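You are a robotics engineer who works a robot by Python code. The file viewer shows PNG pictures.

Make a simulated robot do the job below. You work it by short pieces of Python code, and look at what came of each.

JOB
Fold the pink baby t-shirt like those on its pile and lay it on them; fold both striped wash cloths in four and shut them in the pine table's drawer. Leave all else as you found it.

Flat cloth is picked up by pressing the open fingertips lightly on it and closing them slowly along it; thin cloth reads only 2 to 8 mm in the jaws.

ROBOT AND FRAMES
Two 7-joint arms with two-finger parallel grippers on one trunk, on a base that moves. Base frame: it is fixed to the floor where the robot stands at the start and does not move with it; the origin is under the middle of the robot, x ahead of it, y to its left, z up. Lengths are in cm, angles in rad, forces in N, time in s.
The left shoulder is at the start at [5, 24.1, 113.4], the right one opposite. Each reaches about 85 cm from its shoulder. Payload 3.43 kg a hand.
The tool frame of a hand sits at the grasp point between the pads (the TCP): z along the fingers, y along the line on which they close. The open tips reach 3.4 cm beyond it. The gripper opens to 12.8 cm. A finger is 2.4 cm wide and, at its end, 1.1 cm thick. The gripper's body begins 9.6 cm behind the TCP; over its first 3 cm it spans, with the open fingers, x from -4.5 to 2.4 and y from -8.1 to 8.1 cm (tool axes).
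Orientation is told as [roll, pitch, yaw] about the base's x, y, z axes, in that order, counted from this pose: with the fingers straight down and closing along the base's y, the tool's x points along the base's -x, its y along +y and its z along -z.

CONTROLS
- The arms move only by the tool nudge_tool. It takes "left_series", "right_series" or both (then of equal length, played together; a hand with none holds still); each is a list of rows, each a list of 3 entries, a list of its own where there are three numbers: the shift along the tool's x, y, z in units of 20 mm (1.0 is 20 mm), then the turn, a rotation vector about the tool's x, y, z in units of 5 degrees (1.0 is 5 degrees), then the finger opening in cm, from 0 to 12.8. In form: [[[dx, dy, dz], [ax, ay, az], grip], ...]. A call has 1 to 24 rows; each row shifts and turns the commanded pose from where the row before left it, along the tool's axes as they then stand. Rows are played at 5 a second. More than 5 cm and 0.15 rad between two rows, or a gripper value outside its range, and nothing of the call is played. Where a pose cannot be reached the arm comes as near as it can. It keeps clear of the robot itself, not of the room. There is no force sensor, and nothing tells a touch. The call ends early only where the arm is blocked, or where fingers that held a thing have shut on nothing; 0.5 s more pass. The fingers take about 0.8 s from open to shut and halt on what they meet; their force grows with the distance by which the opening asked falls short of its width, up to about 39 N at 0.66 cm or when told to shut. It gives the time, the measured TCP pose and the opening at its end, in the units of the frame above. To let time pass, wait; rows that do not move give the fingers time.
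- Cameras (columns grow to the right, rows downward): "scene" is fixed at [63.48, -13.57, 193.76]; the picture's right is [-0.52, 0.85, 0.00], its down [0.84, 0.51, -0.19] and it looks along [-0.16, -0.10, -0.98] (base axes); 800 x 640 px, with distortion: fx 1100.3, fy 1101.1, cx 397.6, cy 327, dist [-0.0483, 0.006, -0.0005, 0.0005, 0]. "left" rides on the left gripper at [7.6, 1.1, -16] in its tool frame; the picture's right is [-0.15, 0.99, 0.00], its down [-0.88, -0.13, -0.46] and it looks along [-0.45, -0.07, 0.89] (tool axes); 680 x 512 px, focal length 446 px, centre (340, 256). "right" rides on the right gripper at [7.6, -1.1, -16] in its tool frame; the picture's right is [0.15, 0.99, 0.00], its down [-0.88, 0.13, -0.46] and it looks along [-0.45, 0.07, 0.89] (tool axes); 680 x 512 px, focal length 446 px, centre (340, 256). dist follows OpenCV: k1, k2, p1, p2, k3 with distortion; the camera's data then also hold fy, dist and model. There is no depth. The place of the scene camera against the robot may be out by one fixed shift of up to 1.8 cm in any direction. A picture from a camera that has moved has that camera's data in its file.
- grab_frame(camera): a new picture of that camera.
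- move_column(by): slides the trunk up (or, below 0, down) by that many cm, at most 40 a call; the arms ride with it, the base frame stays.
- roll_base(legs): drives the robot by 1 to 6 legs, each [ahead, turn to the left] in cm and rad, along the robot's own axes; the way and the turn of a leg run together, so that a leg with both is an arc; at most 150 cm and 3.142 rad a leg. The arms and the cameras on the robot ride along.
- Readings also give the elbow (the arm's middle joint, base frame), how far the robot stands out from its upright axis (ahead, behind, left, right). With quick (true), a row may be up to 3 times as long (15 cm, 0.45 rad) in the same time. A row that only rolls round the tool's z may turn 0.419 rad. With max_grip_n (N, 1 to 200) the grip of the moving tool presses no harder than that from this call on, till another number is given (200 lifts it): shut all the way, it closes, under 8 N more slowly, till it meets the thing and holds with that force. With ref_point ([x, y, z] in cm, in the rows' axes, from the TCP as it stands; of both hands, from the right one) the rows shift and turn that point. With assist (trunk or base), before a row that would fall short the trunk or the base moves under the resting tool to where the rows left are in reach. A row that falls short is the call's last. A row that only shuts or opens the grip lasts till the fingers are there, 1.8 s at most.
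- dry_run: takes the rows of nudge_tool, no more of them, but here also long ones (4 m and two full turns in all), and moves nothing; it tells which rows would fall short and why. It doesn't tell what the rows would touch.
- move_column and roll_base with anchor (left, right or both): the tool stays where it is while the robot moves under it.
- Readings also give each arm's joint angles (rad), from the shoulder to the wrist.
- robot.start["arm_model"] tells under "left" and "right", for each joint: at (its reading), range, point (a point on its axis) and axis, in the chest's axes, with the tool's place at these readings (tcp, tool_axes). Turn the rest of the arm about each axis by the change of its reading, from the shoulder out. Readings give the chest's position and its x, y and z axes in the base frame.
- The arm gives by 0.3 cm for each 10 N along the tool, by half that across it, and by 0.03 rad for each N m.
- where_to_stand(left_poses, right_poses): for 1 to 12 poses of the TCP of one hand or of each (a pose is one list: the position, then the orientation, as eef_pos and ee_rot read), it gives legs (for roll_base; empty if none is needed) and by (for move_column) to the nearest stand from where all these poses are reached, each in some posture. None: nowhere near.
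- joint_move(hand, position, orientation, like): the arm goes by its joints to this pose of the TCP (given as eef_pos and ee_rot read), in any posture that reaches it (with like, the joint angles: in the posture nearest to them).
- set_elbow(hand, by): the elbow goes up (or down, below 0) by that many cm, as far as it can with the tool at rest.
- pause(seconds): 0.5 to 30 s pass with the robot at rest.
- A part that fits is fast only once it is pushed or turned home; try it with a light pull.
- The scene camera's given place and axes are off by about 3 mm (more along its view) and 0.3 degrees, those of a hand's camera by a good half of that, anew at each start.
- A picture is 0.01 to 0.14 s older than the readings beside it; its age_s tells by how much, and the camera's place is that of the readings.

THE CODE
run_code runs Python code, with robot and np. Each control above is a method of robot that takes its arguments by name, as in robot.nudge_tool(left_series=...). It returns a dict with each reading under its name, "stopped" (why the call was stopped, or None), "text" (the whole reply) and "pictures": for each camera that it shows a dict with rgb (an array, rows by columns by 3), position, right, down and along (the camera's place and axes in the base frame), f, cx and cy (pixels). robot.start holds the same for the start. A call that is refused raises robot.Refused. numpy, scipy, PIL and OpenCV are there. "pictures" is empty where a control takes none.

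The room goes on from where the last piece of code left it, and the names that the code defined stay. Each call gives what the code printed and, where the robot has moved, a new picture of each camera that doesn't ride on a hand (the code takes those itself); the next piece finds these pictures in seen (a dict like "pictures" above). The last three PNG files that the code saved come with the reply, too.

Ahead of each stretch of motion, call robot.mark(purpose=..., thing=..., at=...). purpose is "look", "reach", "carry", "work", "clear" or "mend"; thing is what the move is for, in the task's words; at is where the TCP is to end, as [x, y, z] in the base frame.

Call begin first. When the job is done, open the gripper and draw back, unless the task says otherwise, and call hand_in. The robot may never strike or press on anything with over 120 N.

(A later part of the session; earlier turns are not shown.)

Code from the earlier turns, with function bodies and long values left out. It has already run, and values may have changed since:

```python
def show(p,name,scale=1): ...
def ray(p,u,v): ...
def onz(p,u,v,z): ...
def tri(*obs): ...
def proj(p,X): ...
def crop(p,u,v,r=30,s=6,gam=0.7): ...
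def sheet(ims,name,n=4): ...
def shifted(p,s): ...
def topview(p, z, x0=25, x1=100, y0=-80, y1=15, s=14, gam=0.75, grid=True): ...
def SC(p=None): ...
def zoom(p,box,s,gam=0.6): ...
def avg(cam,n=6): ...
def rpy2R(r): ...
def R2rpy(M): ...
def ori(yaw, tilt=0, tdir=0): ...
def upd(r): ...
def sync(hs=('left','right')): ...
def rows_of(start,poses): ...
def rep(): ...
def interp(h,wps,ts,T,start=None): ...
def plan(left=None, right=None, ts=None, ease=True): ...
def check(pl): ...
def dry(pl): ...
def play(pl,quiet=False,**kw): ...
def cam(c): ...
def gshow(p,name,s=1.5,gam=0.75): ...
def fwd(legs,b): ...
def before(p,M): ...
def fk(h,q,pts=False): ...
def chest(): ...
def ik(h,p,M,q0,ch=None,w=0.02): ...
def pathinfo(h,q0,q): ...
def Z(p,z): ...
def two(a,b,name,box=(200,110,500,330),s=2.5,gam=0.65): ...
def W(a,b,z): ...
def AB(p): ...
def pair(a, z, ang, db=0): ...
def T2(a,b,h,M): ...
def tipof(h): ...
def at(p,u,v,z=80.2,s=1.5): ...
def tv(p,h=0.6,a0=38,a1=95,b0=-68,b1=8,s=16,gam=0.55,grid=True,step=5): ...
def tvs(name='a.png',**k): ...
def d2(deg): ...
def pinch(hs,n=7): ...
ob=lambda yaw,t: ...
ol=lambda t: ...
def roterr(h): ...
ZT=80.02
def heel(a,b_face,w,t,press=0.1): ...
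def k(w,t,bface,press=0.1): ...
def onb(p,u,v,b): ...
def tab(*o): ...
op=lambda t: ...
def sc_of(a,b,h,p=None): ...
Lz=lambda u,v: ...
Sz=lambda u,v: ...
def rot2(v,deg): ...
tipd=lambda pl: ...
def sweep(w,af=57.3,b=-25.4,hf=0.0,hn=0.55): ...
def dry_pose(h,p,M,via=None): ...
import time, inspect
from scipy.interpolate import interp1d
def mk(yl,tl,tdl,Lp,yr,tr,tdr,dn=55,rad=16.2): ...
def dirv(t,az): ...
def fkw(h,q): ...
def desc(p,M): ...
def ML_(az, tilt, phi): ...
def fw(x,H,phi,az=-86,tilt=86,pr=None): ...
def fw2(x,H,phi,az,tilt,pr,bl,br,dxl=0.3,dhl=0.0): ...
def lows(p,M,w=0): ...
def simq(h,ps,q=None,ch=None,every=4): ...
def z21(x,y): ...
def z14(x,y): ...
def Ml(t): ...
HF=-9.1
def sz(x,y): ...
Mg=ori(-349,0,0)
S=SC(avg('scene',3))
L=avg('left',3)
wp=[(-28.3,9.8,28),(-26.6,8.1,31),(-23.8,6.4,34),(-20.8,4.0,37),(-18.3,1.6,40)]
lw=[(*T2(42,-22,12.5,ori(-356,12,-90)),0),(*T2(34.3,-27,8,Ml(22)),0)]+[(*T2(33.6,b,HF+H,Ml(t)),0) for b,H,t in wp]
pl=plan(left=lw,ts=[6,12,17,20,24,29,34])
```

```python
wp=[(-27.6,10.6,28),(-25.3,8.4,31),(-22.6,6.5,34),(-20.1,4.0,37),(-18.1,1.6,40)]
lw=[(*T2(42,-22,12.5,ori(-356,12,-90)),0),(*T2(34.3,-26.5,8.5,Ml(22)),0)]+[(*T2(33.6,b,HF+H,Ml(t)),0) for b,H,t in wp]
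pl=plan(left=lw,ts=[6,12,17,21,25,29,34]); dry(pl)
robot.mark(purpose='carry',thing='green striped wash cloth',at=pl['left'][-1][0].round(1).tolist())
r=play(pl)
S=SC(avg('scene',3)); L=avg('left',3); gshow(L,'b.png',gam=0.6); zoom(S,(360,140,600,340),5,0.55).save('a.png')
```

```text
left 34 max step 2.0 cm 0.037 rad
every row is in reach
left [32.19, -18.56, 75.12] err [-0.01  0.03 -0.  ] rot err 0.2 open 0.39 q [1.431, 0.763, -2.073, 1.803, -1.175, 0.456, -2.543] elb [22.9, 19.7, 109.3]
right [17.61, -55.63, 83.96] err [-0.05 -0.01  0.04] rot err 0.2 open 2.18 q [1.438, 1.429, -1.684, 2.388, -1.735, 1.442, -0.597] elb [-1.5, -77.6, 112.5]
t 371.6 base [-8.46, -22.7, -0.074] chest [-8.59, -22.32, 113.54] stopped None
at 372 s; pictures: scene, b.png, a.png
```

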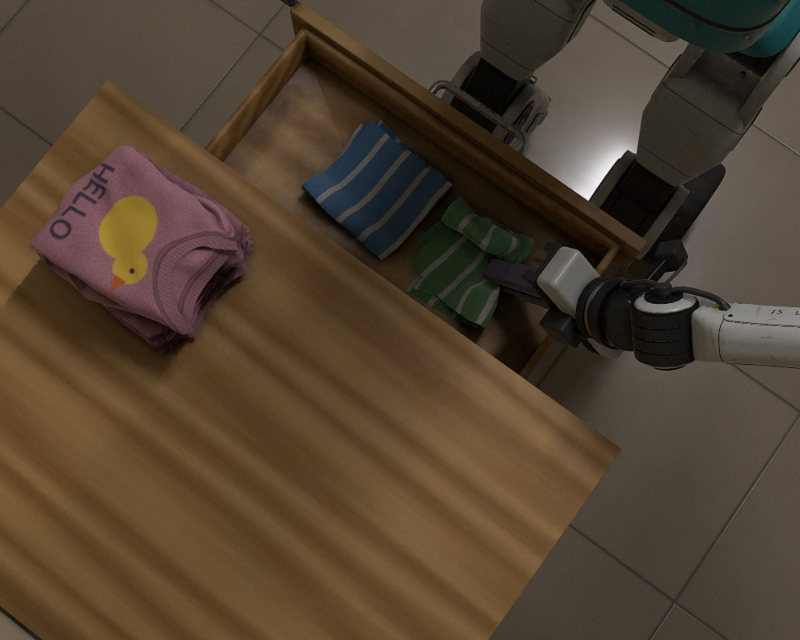

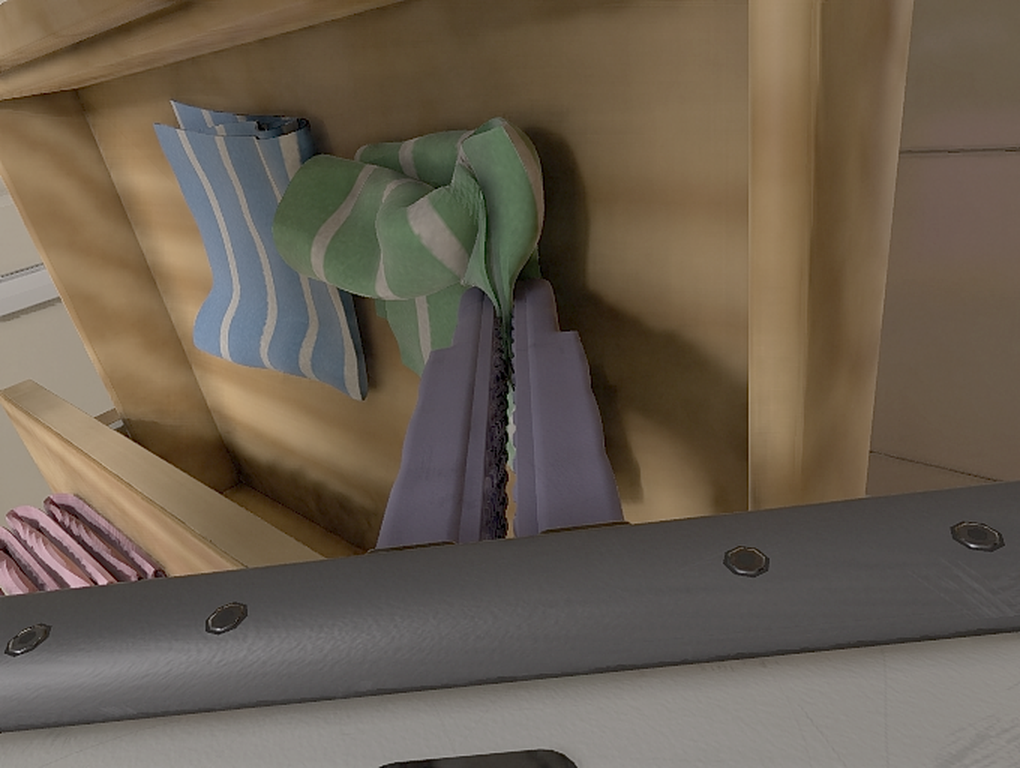

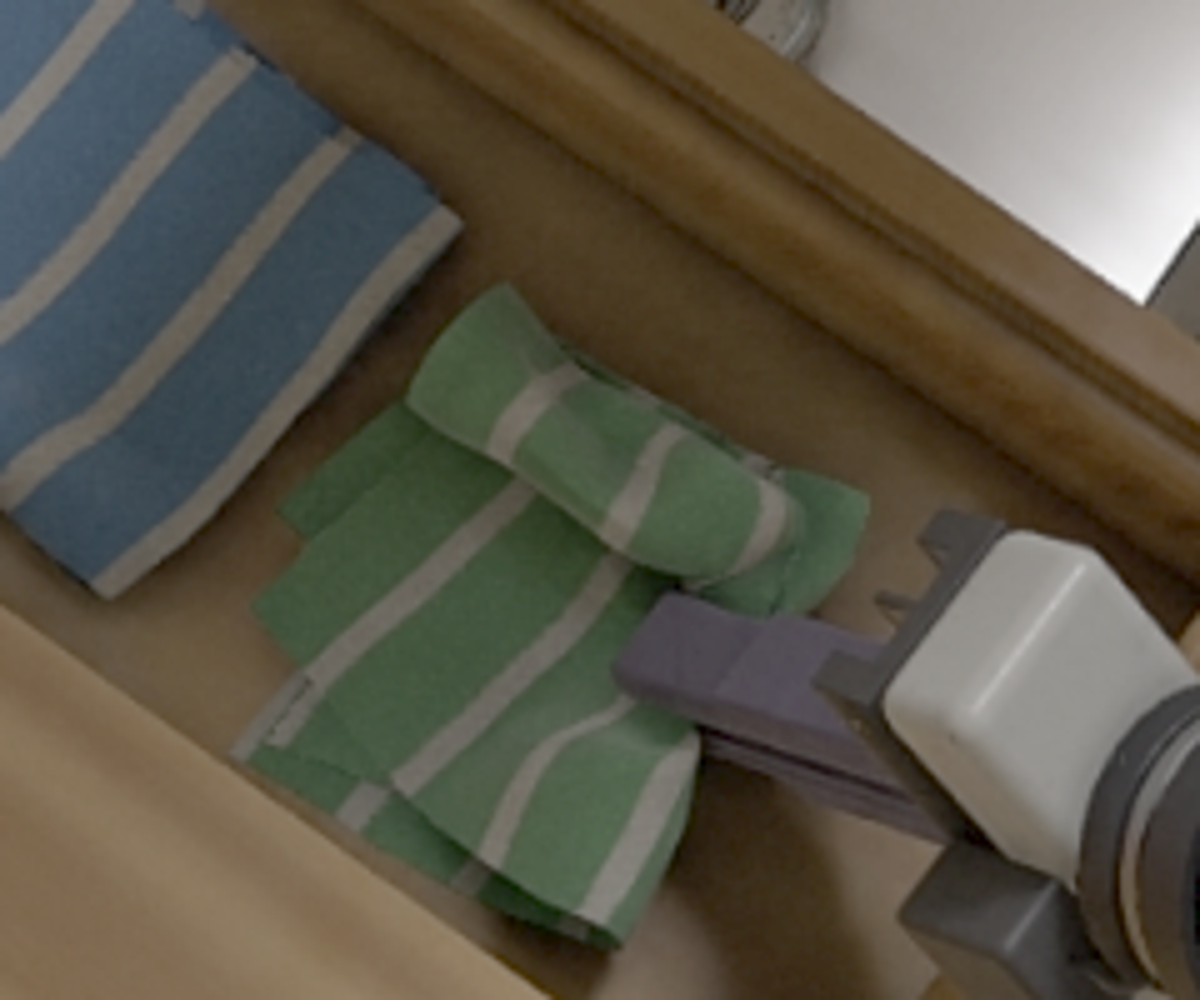

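```python
pl=plan(left=[(*T2(33.6,-17.7,HF+1.7,Ml(36)),1.3),(*T2(33.6,-15.9,HF+1.7,Ml(10)),4.5),(*T2(33.6,-15.2,HF+1.7,Ml(6)),4.5)],ts=[2,9,11],ease=False); pl['left'][0][2]=1.2; dry(pl)
robot.mark(purpose='clear',thing='green striped wash cloth',at=pl['left'][-1][0].round(1).tolist())
r=play(pl)
S=SC(avg('scene',3)); L=avg('left',3); zoom(S,(360,140,600,340),5,0.55).save('a.png'); gshow(L,'b.png',gam=0.6)
```

```text
left 11 max step 0.3 cm 0.065 rad
every row is in reach
left [32.3, -17.55, 76.01] err [ 0.02 -0.02  0.01] rot err 0.3 open 4.52 q [1.731, 0.38, -2.231, 1.831, -1.55, 0.85, -1.775] elb [28.1, 9.2, 116.8]
right [17.61, -55.63, 83.95] err [-0.05 -0.01  0.03] rot err 0.2 open 2.18 q [1.443, 1.431, -1.681, 2.389, -1.728, 1.447, -0.597] elb [-1.5, -77.6, 112.3]
t 374.2 base [-8.46, -22.7, -0.074] chest [-8.59, -22.33, 113.31] stopped None
at 374 s; pictures: scene, a.png, b.png
```

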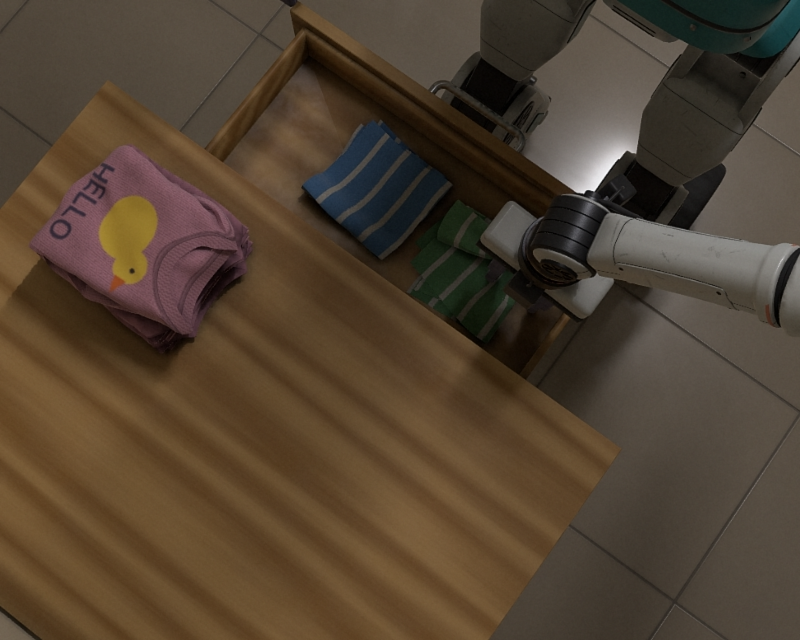

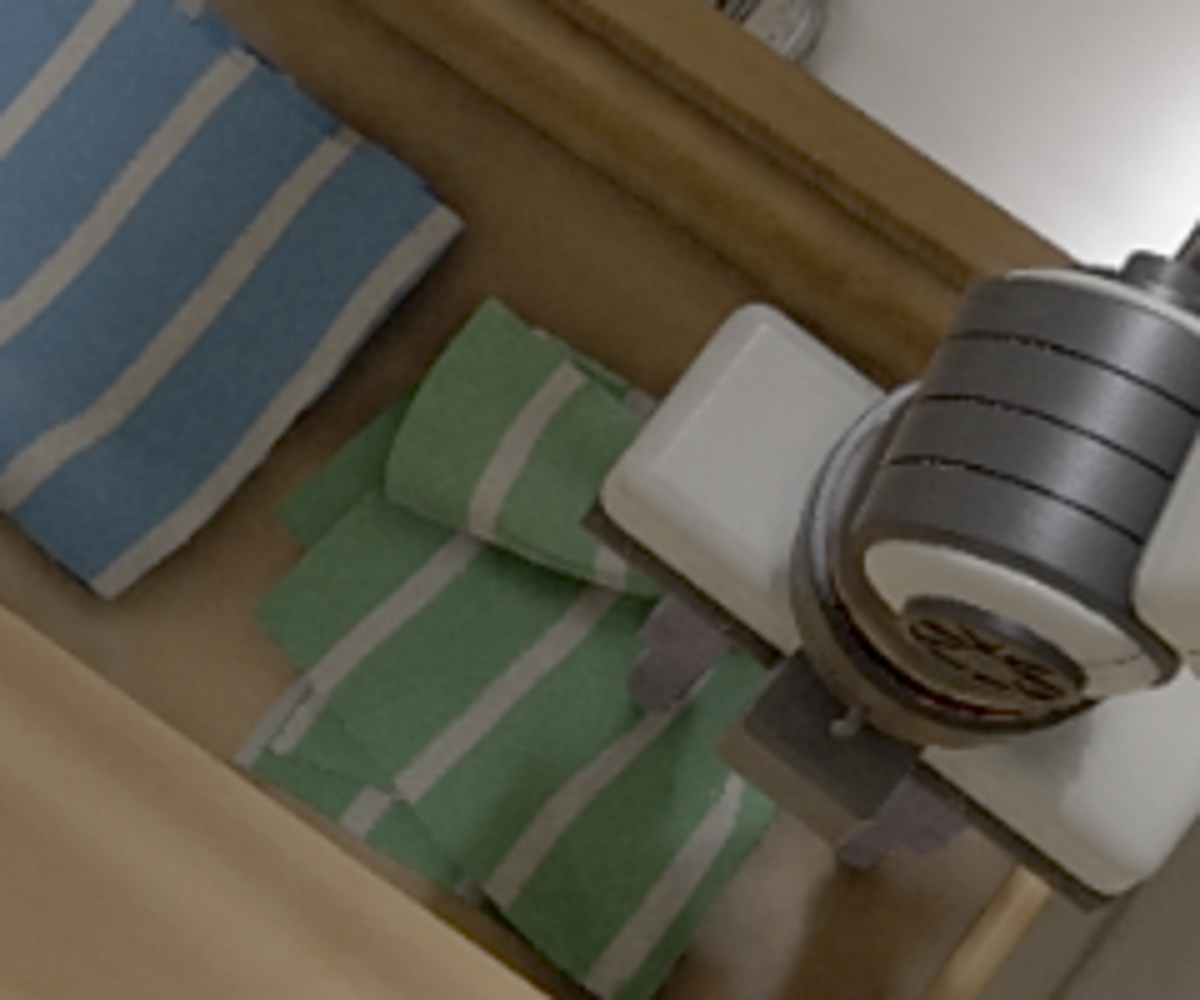

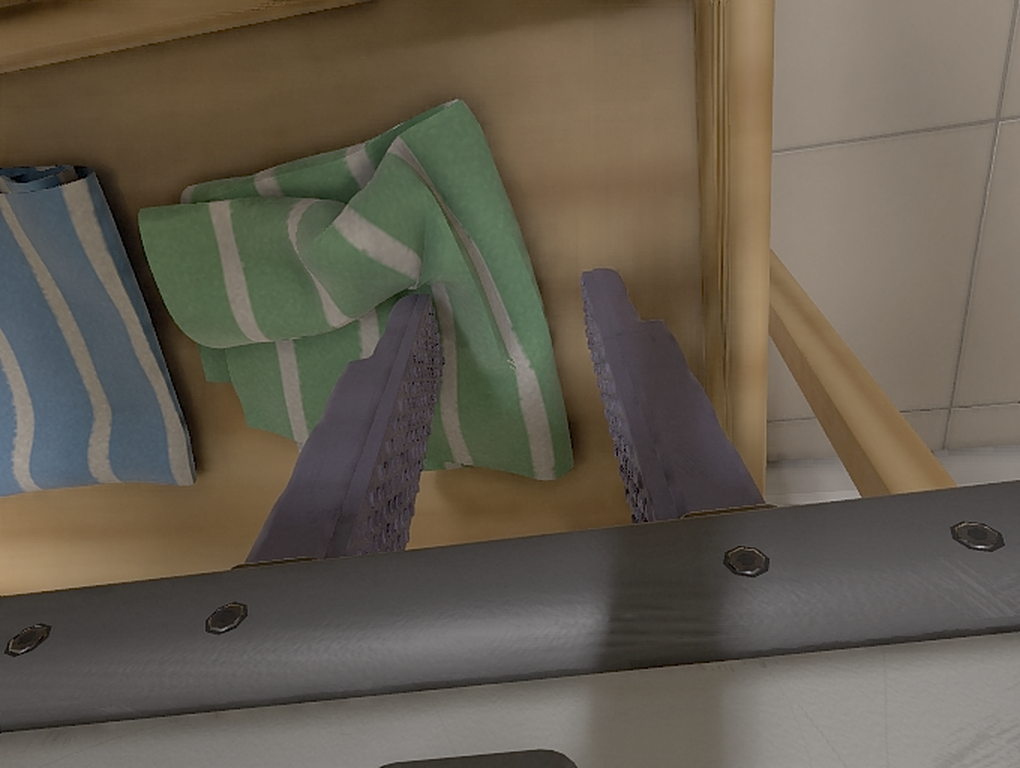

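```python
def sz(x,y): return 360+x/5,140+y/5
for nm,s,l in[('lobe near corner',(492,298),(140,209)),('lobe crest end',(388,492),(205,345)),('stripe1 near',(580,368),(219,202)),('stripe1 crest',(482,537),(257,341)),('T1 corner',(256,612),(248,427)),('T2 corner',(280,515),(207,381)),('low near corner',(538,330),(185,192)),('fold far',(598,990),(545,479))]:
    X,e=tab((S,*sz(*s)),(L,l[0]/1.5,l[1]/1.5)); print(nm,X,'H %.1f'%(X[2]-HF),e)
print('low far',AB(onz(S,*sz(236,760),ZT+HF+0.2)).round(1),AB(onz(S,*sz(272,750),ZT+HF+0.4)).round(1))
tv(S,h=HF+1,a0=22,a1=44,b0=-32,b1=-6,s=36,gam=0.5,step=2).save('a.png')
tv(L,h=HF+1.5,a0=22,a1=44,b0=-32,b1=-6,s=36,gam=0.6,step=2).save('b.png')
zoom(L,(70,50,400,330),3,0.7).save('c.png')
```

```text
lobe near corner [28.8, -26.2, -7.8] H 1.3 [0.03, 0.03]
lobe crest end [33.7, -25.6, -7.9] H 1.2 [0.31, 0.31]
stripe1 near [28.9, -23.6, -8.0] H 1.1 [0.01, 0.01]
stripe1 crest [33.5, -23.2, -7.2] H 1.9 [0.33, 0.33]
T1 corner [37.6, -26.4, -9.2] H -0.1 [0.06, 0.06]
T2 corner [35.4, -27.3, -9.1] H 0.0 [0.05, 0.05]
low near corner [28.6, -25.0, -8.6] H 0.5 [0.02, 0.02]
fold far [40.3, -15.0, -8.2] H 0.9 [0.07, 0.07]
low far [ 40.8 -24.6  71.1] [ 40.1 -24.1  71.3]
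at 374 s; pictures: a.png, b.png, c.png
```

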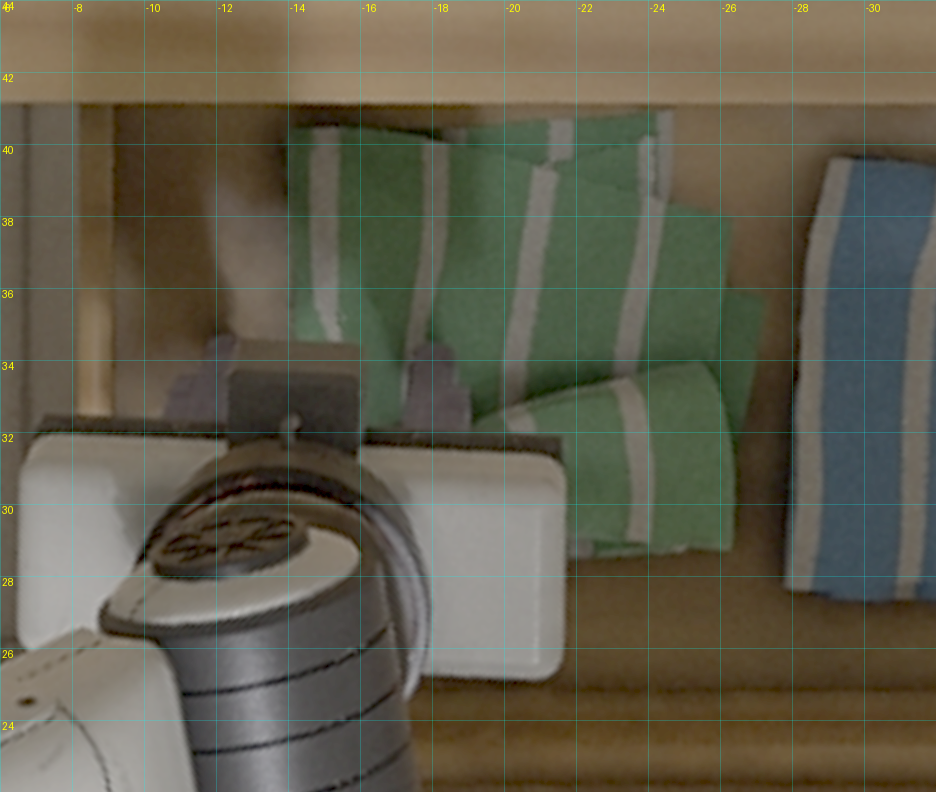

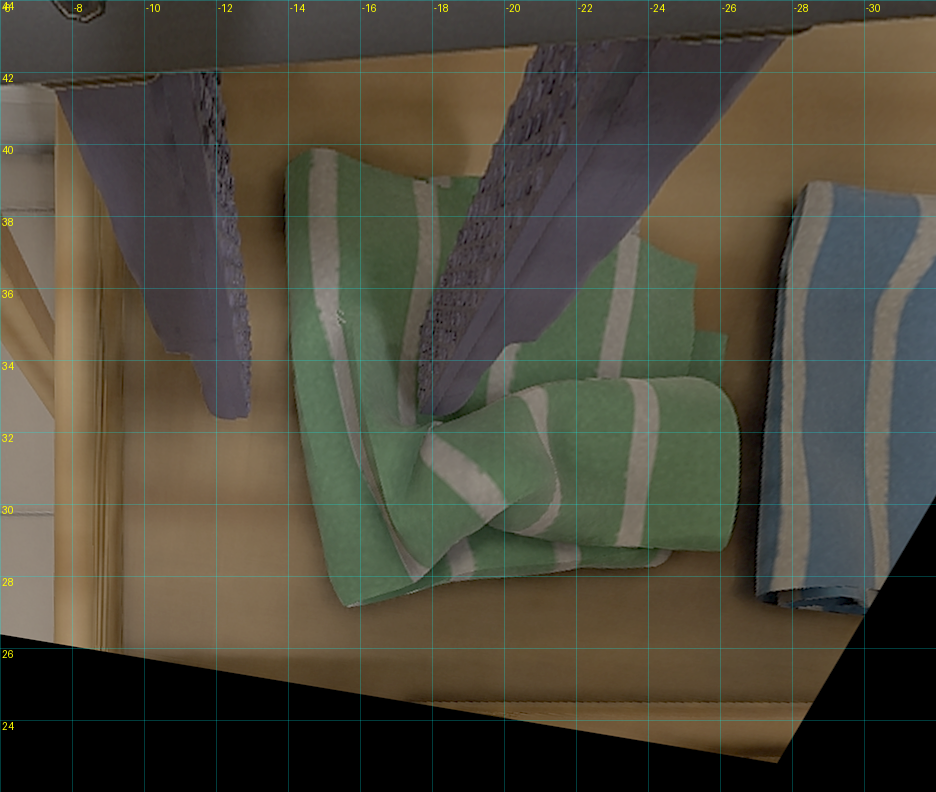

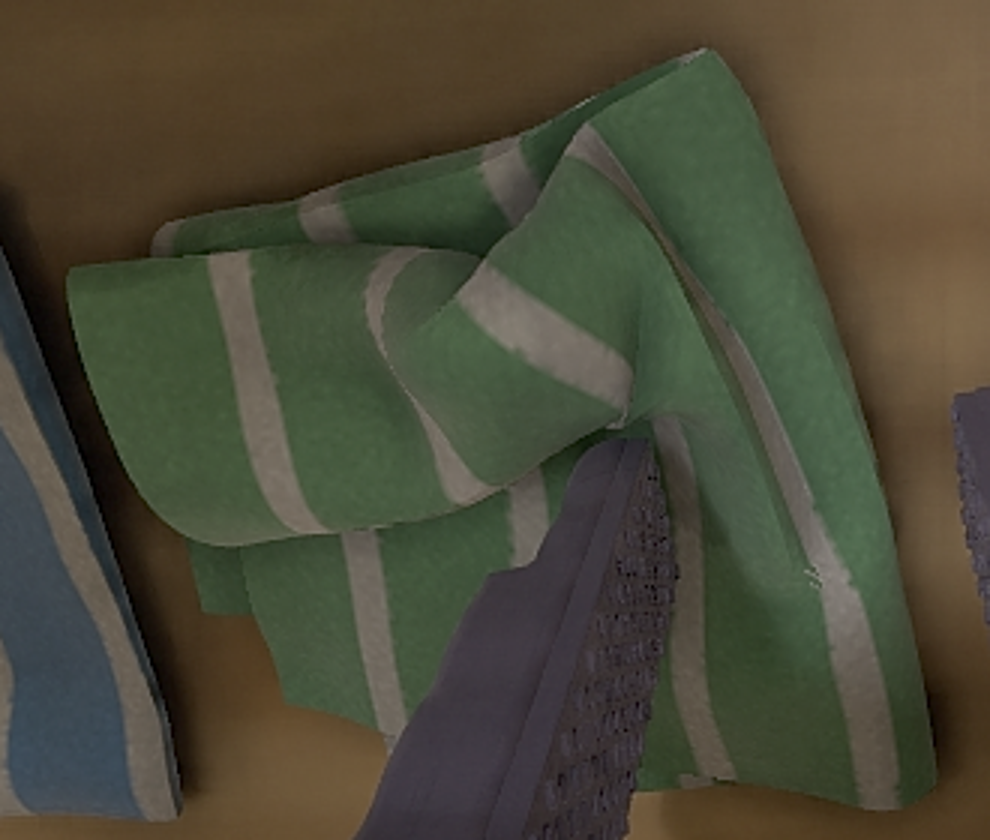

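```python
AZ=8
Mp=ori(-270+AZ,0,0); u=np.array([np.cos(np.radians(AZ)),np.sin(np.radians(AZ))])
N0=np.array([30.1,-24.4]); w0=4.1
c0=N0+u*w0/2
pl=plan(left=[(*T2(33.6,-16,HF+5.5,ori(-345,4,-90)),4.3),(*T2(32.6,-21.5,HF+6.5,ori(-300,1,-90)),w0),(*T2(*c0,HF+4.6,Mp),w0)],ts=[4,10,16],ease=False); dry(pl)
robot.mark(purpose='mend',thing='green striped wash cloth',at=T2(*c0,HF+0.4,Mp)[0].round(1).tolist())
r=play(pl)
L=avg('left',4); gshow(L,'b.png',gam=0.6); tv(L,h=HF+1,a0=22,a1=44,b0=-32,b1=-6,s=36,gam=0.6,step=2).save('c.png')
```

```text
left 16 max step 1.3 cm 0.131 rad
every row is in reach
left [30.09, -26.65, 78.97] err [ 0.03 -0.    0.05] rot err 0.4 open 4.21 q [1.826, 0.007, -2.208, 1.674, -1.33, 0.934, 0.072] elb [28.3, -2.4, 120.1]
right [17.6, -55.64, 83.94] err [-0.06 -0.02  0.02] rot err 0.2 open 2.18 q [1.442, 1.431, -1.682, 2.388, -1.731, 1.443, -0.597] elb [-1.5, -77.6, 112.4]
t 377.8 base [-8.46, -22.7, -0.074] chest [-8.59, -22.34, 113.42] stopped None
at 378 s; pictures: scene, b.png, c.png
```

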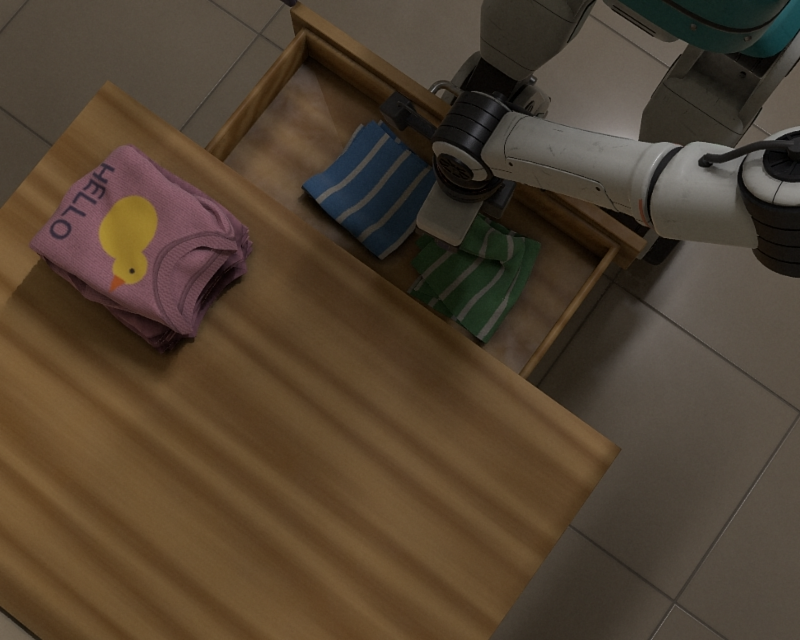

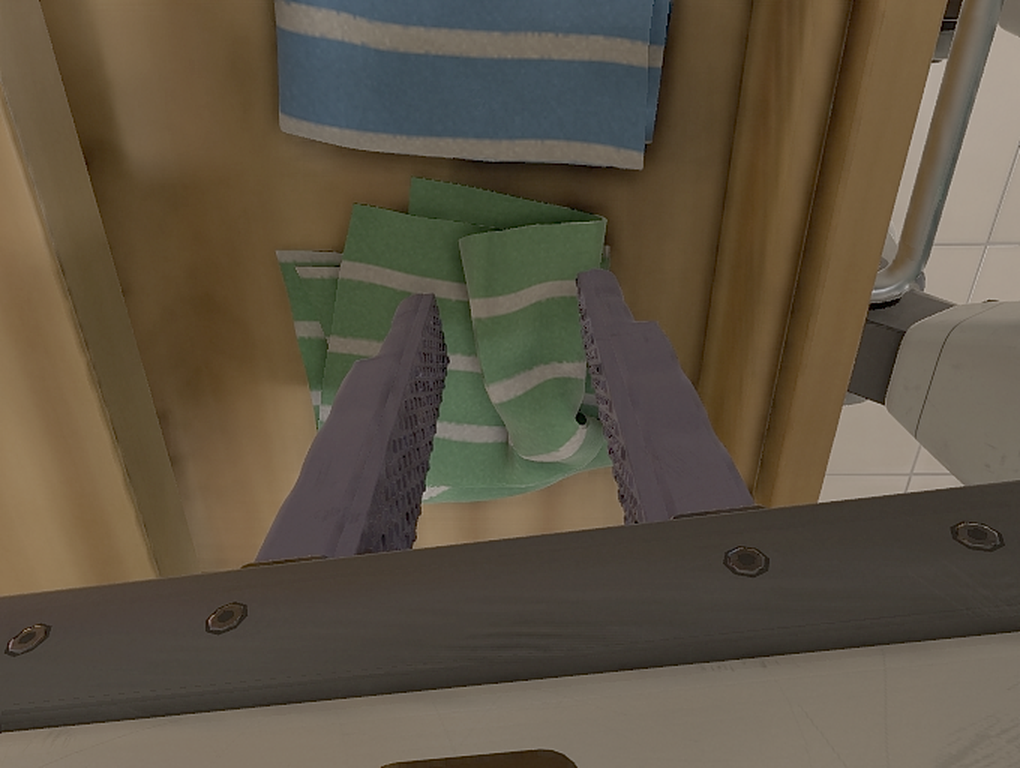

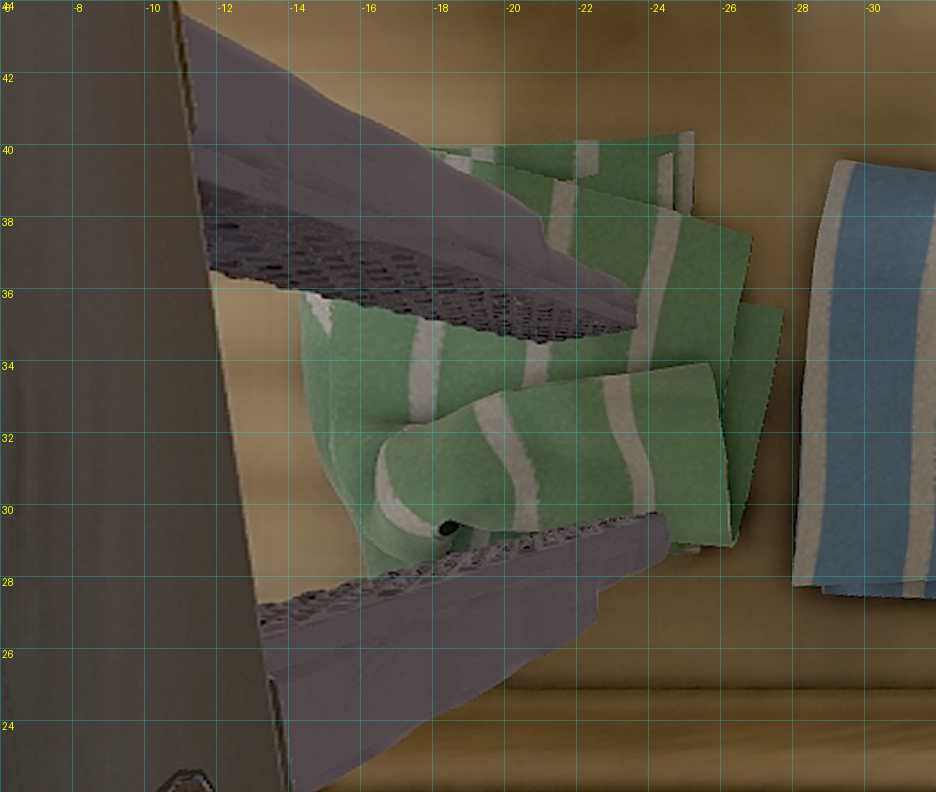

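```python
S=SC(avg('scene',4))
zoom(L,(220,100,440,340),4,0.6).save('b.png')
print('crest end', tab((L,460/1.5,239/1.5),(S,*sz(388,492))))
print('stripe1 crest', tab((L,472/1.5,309/1.5),(S,*sz(482,537))))
print('near corner', tab((L,605/1.5,218/1.5),(S,*sz(492,298))))
print('T1', tab((L,354/1.5,204/1.5),(S,*sz(256,612))), 'T2', tab((L,412/1.5,177/1.5),(S,*sz(280,515))), 'L', tab((L,277/1.5,251/1.5),(S,*sz(236,760))))
print('blue corners', tab((L,643/1.5,169/1.5),(S,*sz(463,222))), tab((L,281/1.5,130/1.5),(S,*sz(108,598))))
```

```text
crest end ([33.8, -25.5, -8.4], [0.07, 0.07])
stripe1 crest ([33.5, -23.1, -8.0], [0.02, 0.02])
near corner ([28.7, -26.2, -8.4], [0.09, 0.09])
T1 ([37.7, -26.5, -9.5], [0.12, 0.12]) T2 ([35.5, -27.4, -9.5], [0.14, 0.14]) L ([40.7, -24.8, -9.4], [0.1, 0.1])
blue corners ([27.6, -27.9, -8.7], [0.05, 0.05]) ([39.6, -29.1, -8.3], [0.06, 0.06])
at 378 s; pictures: b.png
```

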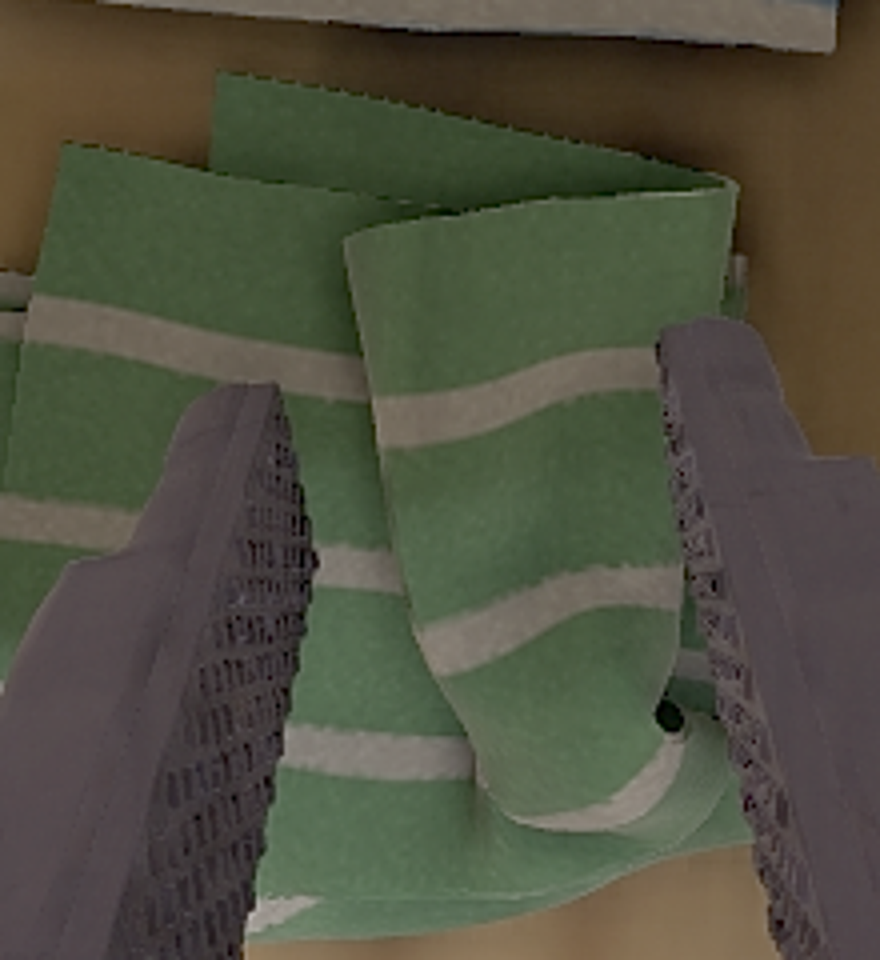

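```python
HF=-9.4
Mq=ori(-90,5,0); wq=3.8
lw=[(*T2(32.3,-23.5,1.5,ori(-261,6,-80)),4.2),(*T2(33,-13,8,ori(-258,38,-78)),4.2),(*T2(34,-5,10,ori(-255,68,-75)),4.2),(None,None,None)]
rw=[(*T2(23,-52,1.5,ori(-90,0,0)),2.6),(*T2(28,-39,2,ori(-90,3,0)),3.4),(*T2(32,-27,-1.5,Mq),wq),(*T2(32.6,-24.8,HF+4.2,Mq),wq)]
pl=plan(left=lw,right=rw,ts=[5,12,19,23]); dry(pl); simq('left',pl['left'],every=6); simq('right',pl['right'],every=6)
```

```text
left 23 max step 2.8 cm 0.096 rad
right 23 max step 2.8 cm 0.009 rad
every row is in reach
    left 5 [ 1.95  0.18 -2.14  1.84 -1.31  0.9   0.06] 0.0
    left 11 [ 1.94  1.06 -2.15  2.18 -1.26  0.63 -0.49] 0.0
    left 17 [ 1.56  1.46 -2.01  1.98 -0.33  0.69 -1.74] 0.0
    left 22 [ 1.55  1.46 -2.01  1.98 -0.31  0.7  -1.76] 0.0
    right 5 [ 1.46  1.36 -1.66  2.41 -1.74  1.45 -0.51] 0.0
    right 11 [ 1.47  0.82 -1.63  2.26 -1.76  1.5  -0.12] 0.0
    right 17 [ 1.41  0.39 -1.66  1.94 -1.85  1.48  0.  ] 0.0
    right 22 [ 1.35  0.31 -1.71  1.82 -1.92  1.43 -0.  ] 0.0
at 378 s; pictures: scene
```

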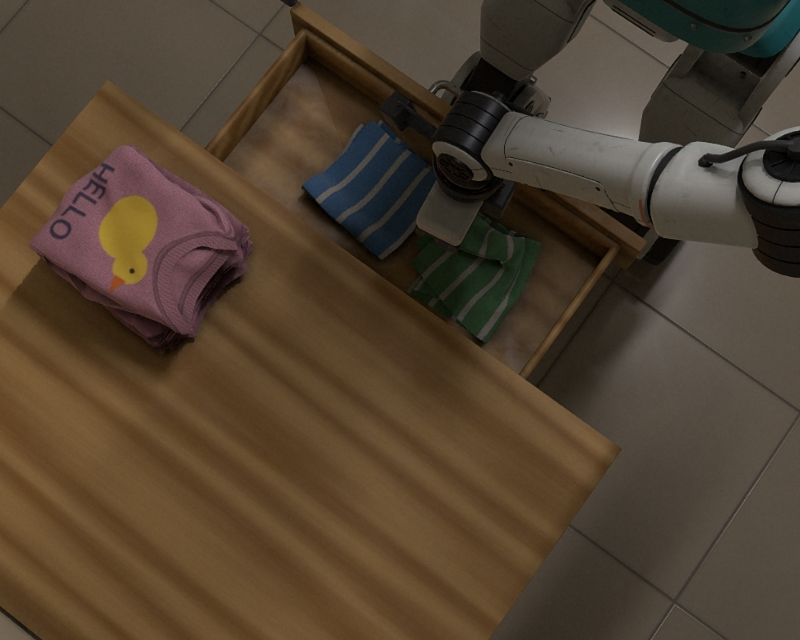

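```python
robot.mark(purpose='mend',thing='green striped wash cloth',at=T2(32.6,-24.8,HF+0.7,Mq)[0].round(1).tolist())
r=play(pl)
R=avg('right',4); L2=avg('left',2); gshow(R,'b.png',gam=0.6); tv(R,h=HF+1.2,a0=22,a1=44,b0=-32,b1=-6,s=36,gam=0.6,step=2).save('c.png')
```

```text
left [32.91, -4.63, 91.29] err [-0.01  0.01 -0.  ] rot err 0.0 open 4.21 q [1.504, 1.461, -1.955, 1.974, -0.314, 0.696, -1.756] elb [5.7, 31.5, 112.4]
right [30.1, -27.36, 78.15] err [-0.08 -0.02 -0.06] rot err 0.2 open 3.86 q [1.356, 0.309, -1.723, 1.82, -1.909, 1.414, -0.003] elb [23.3, -56.5, 106.8]
t 382.8 base [-8.46, -22.7, -0.074] chest [-8.58, -22.33, 113.52] stopped None
at 383 s; pictures: scene, b.png, c.png
```

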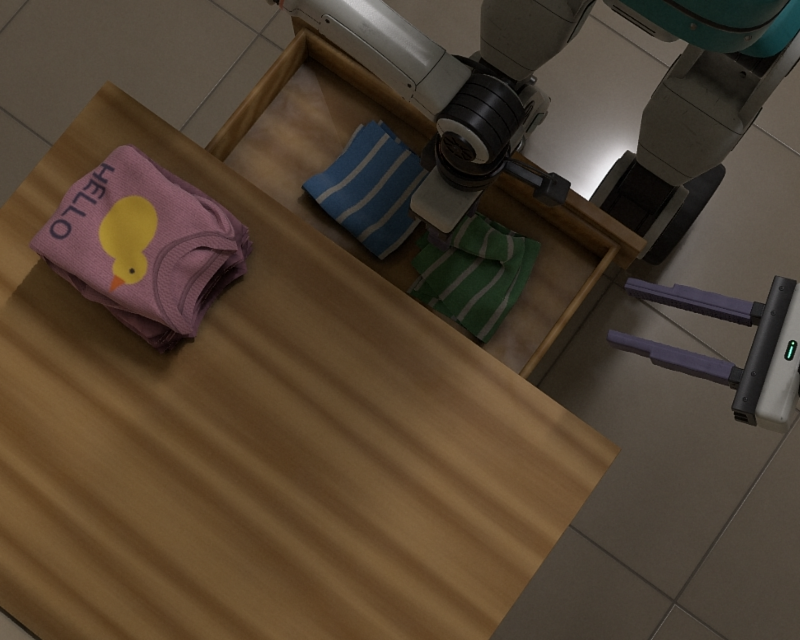

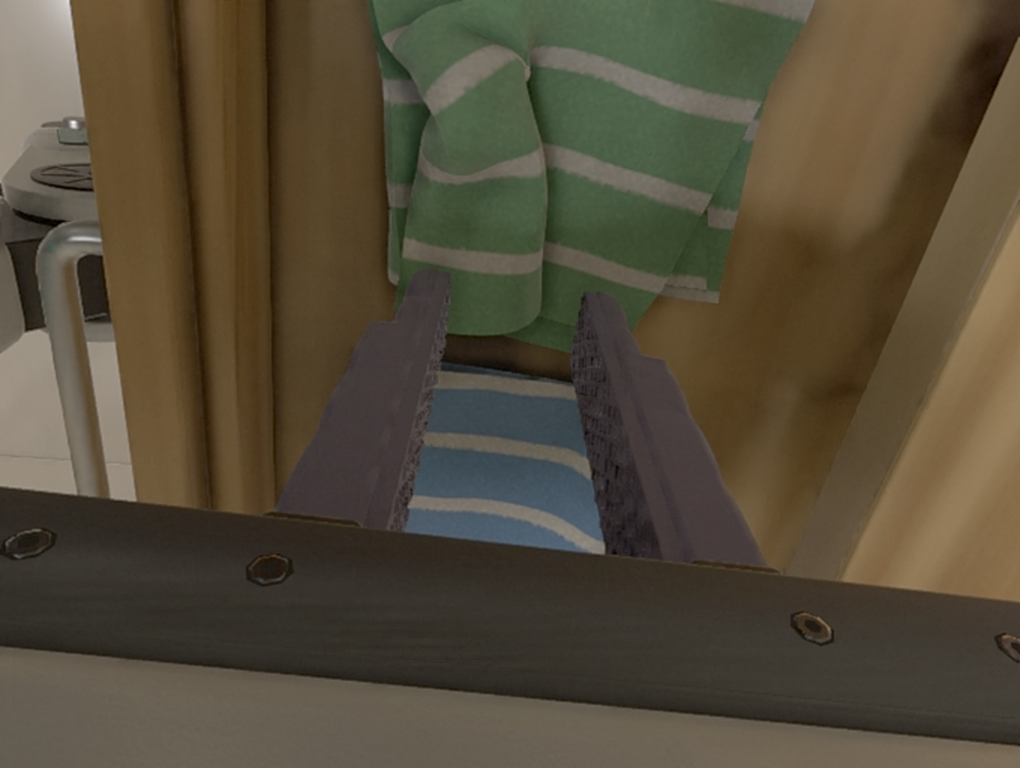

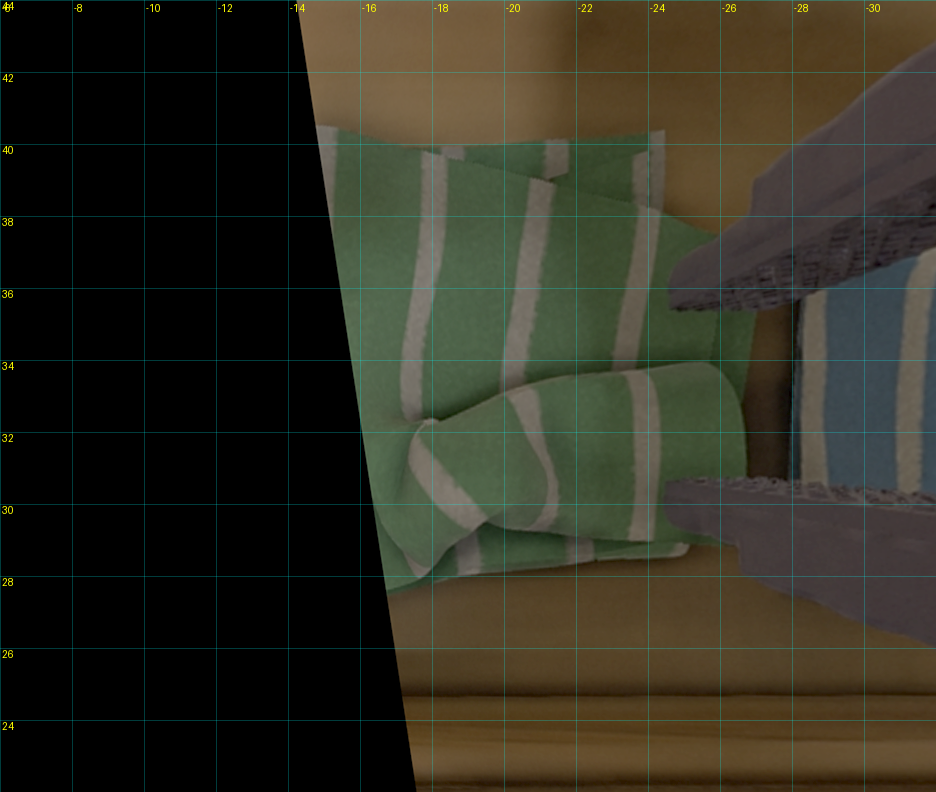

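```python
f=lambda p,x,y:(p,x/1.5,y/1.5)
print('L corner',tab(f(L,277,251),f(R,719,302)))
print('L1 corner',tab(f(L,296,267),f(R,706,289)))
print('T1 stripe1 far',tab(f(L,339,271),f(R,670,286)))
print('crest stripe1',tab(f(L,472,309),f(R,542,262)))
eL=np.array([(460,239),(490,231),(520,226),(560,223),(590,221),(605,218)])/1.5
eR=np.array([(541,305),(535,321),(520,330),(490,335),(460,335),(445,333)])/1.5
tt=np.linspace(0,len(eL)-1,150); HL=interp1d(np.arange(len(eL)),eL,axis=0)(tt)
for s in eR:
    X,e=min((tri((R,*s),(L,*l)) for l in HL), key=lambda x: np.max(np.abs(x[1]))); print((AB(X)-[0,0,ZT]).round(1),e)
```

```text
L corner ([40.9, -24.8, -9.4], [0.13, 0.13])
L1 corner ([40.2, -24.3, -9.1], [0.09, 0.09])
T1 stripe1 far ([38.6, -24.2, -8.8], [0.16, 0.16])
crest stripe1 ([33.5, -23.4, -7.1], [0.06, 0.06])
[ 34.  -25.5  -8.7] [0.09, 0.09]
[ 33.8 -25.8  -7.8] [0.0, 0.0]
[ 33.3 -26.   -7.4] [0.0, 0.0]
[ 32.2 -26.2  -7.2] [0.0, 0.0]
[ 31.2 -26.4  -7.2] [0.01, 0.01]
[ 30.7 -26.4  -7.3] [0.0, 0.0]
at 383 s; pictures: none, as the robot has not moved
```

```python
Mq=ori(-90,3,0)
r=play(plan(right=[(*T2(32.8,-24.8,-8.7,Mq),3.4)],ts=[5])); print(tipof('right'))
r=pinch(['right'],3); rep(); print(tipof('right'))
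R=avg('right',3); L2=avg('left',2); gshow(R,'b.png',gam=0.6); gshow(L2,'c.png',gam=0.6)
```

```text
left [32.91, -4.62, 91.28] err [-0.01  0.02 -0.01] rot err 0.0 open 4.21 q [1.504, 1.461, -1.955, 1.974, -0.314, 0.696, -1.758] elb [5.7, 31.5, 112.4]
right [30.42, -27.47, 74.77] err [-0.08 -0.1   0.05] rot err 0.1 open 3.55 q [1.299, 0.295, -1.752, 1.737, -1.93, 1.36, -0.056] elb [23.0, -56.1, 105.1]
t 384.3 base [-8.46, -22.7, -0.074] chest [-8.59, -22.32, 113.53] stopped None
[ 32.73 -24.9   -8.65]
left [32.91, -4.63, 91.28] err [-0.01  0.01 -0.01] rot err 0.0 open 4.21 q [1.504, 1.461, -1.955, 1.974, -0.314, 0.696, -1.756] elb [5.7, 31.5, 112.4]
right [30.45, -27.44, 74.73] err [-0.05 -0.07  0.01] rot err 0.1 open 0.7 q [1.299, 0.293, -1.751, 1.733, -1.927, 1.36, -0.059] elb [23.0, -56.0, 105.0]
t 385.6 base [-8.46, -22.7, -0.074] chest [-8.59, -22.33, 113.52] stopped None
[ 32.75 -24.87  -8.69]
at 386 s; pictures: scene, b.png, c.png
```

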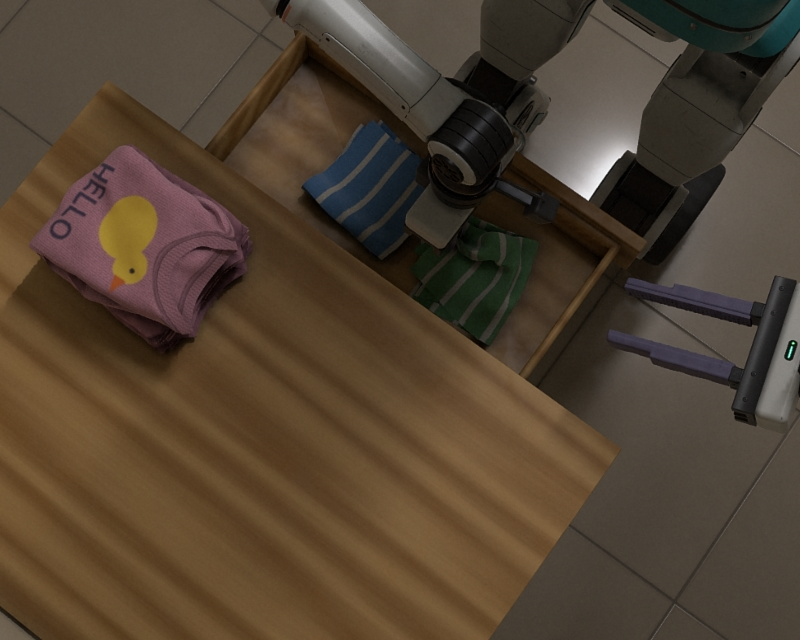

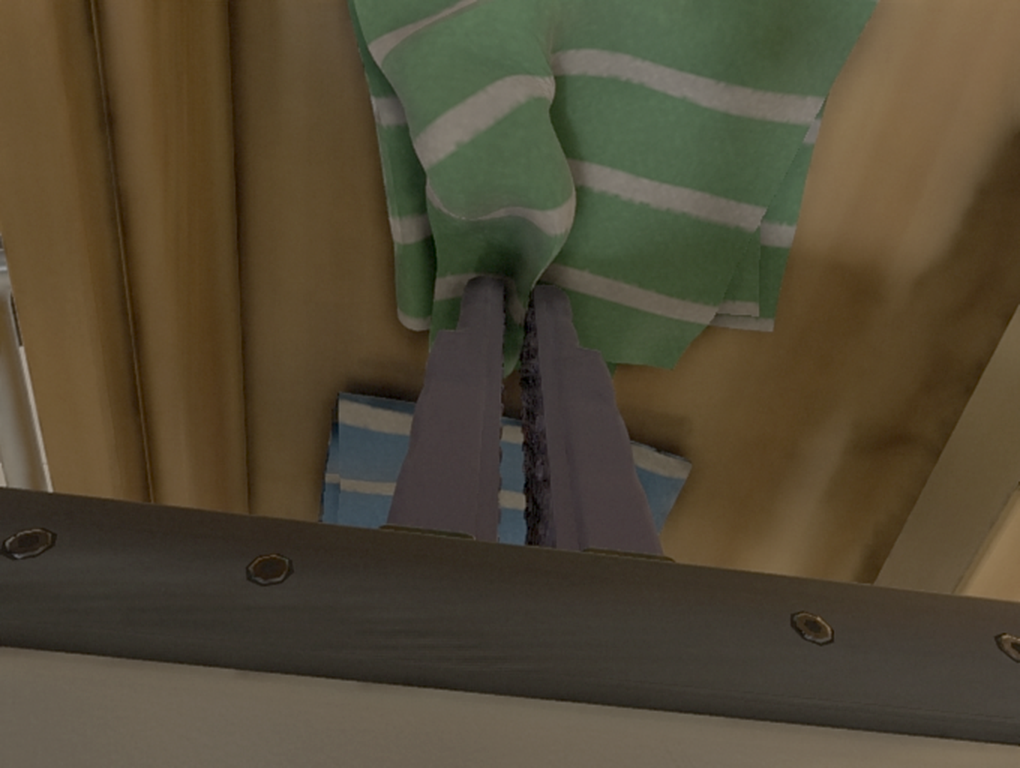

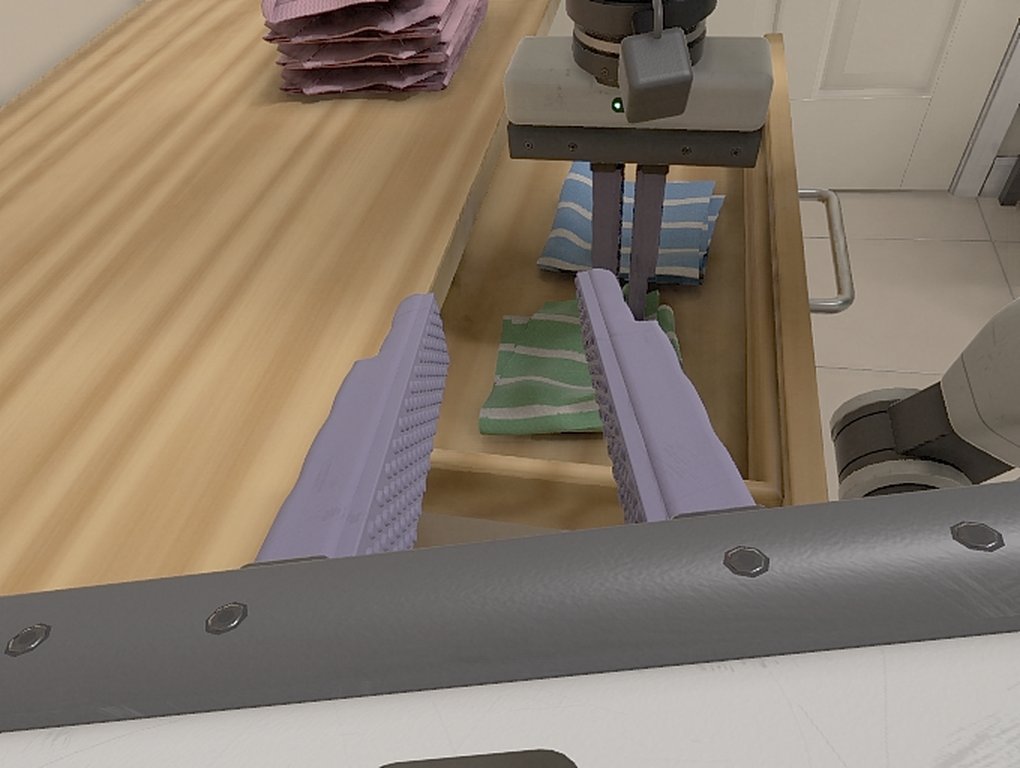

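```python
pl=plan(right=[(*T2(33,-24,-5,ori(-90,3,0)),0),(*T2(33.5,-20.5,6,ori(-88,8,-20)),0),(*T2(35,-21,17,ori(-84,15,-35)),0),(*T2(37,-23,28,ori(-80,22,-40)),0)],ts=[5,12,18,24]); dry(pl); simq('right',pl['right'],every=8)
robot.mark(purpose='mend',thing='green striped wash cloth',at=pl['right'][-1][0].round(1).tolist())
r=play(pl)
time.sleep(2.2)
S=SC(avg('scene',2)); R=avg('right',2); L=avg('left',2); zoom(S,(280,60,580,340),4,0.55).save('a.png'); gshow(L,'b.png',gam=0.6); gshow(R,'c.png',gam=0.6)
```

```text
right 24 max step 2.2 cm 0.030 rad
every row is in reach
    right 7 [ 1.41  0.24 -1.67  1.77 -1.83  1.48 -0.02] 0.0
    right 15 [ 1.72  0.08 -1.49  1.69 -1.61  1.79 -0.06] 0.0
    right 23 [ 1.99  0.03 -1.41  1.49 -1.48  1.99 -0.3 ] 0.0
left [32.9, -4.63, 91.23] err [-0.02  0.01 -0.06] rot err 0.1 open 4.21 q [1.504, 1.461, -1.955, 1.974, -0.316, 0.696, -1.754] elb [5.7, 31.5, 112.4]
right [33.94, -25.03, 111.2] err [-0.16  0.    0.03] rot err 0.2 open 0.66 q [2.225, 0.031, -1.674, 1.487, -1.241, 1.759, -0.356] elb [19.3, -47.6, 132.2]
t 390.9 base [-8.46, -22.7, -0.074] chest [-8.59, -22.33, 113.46] stopped None
at 392 s; pictures: scene, a.png, b.png, c.png
```

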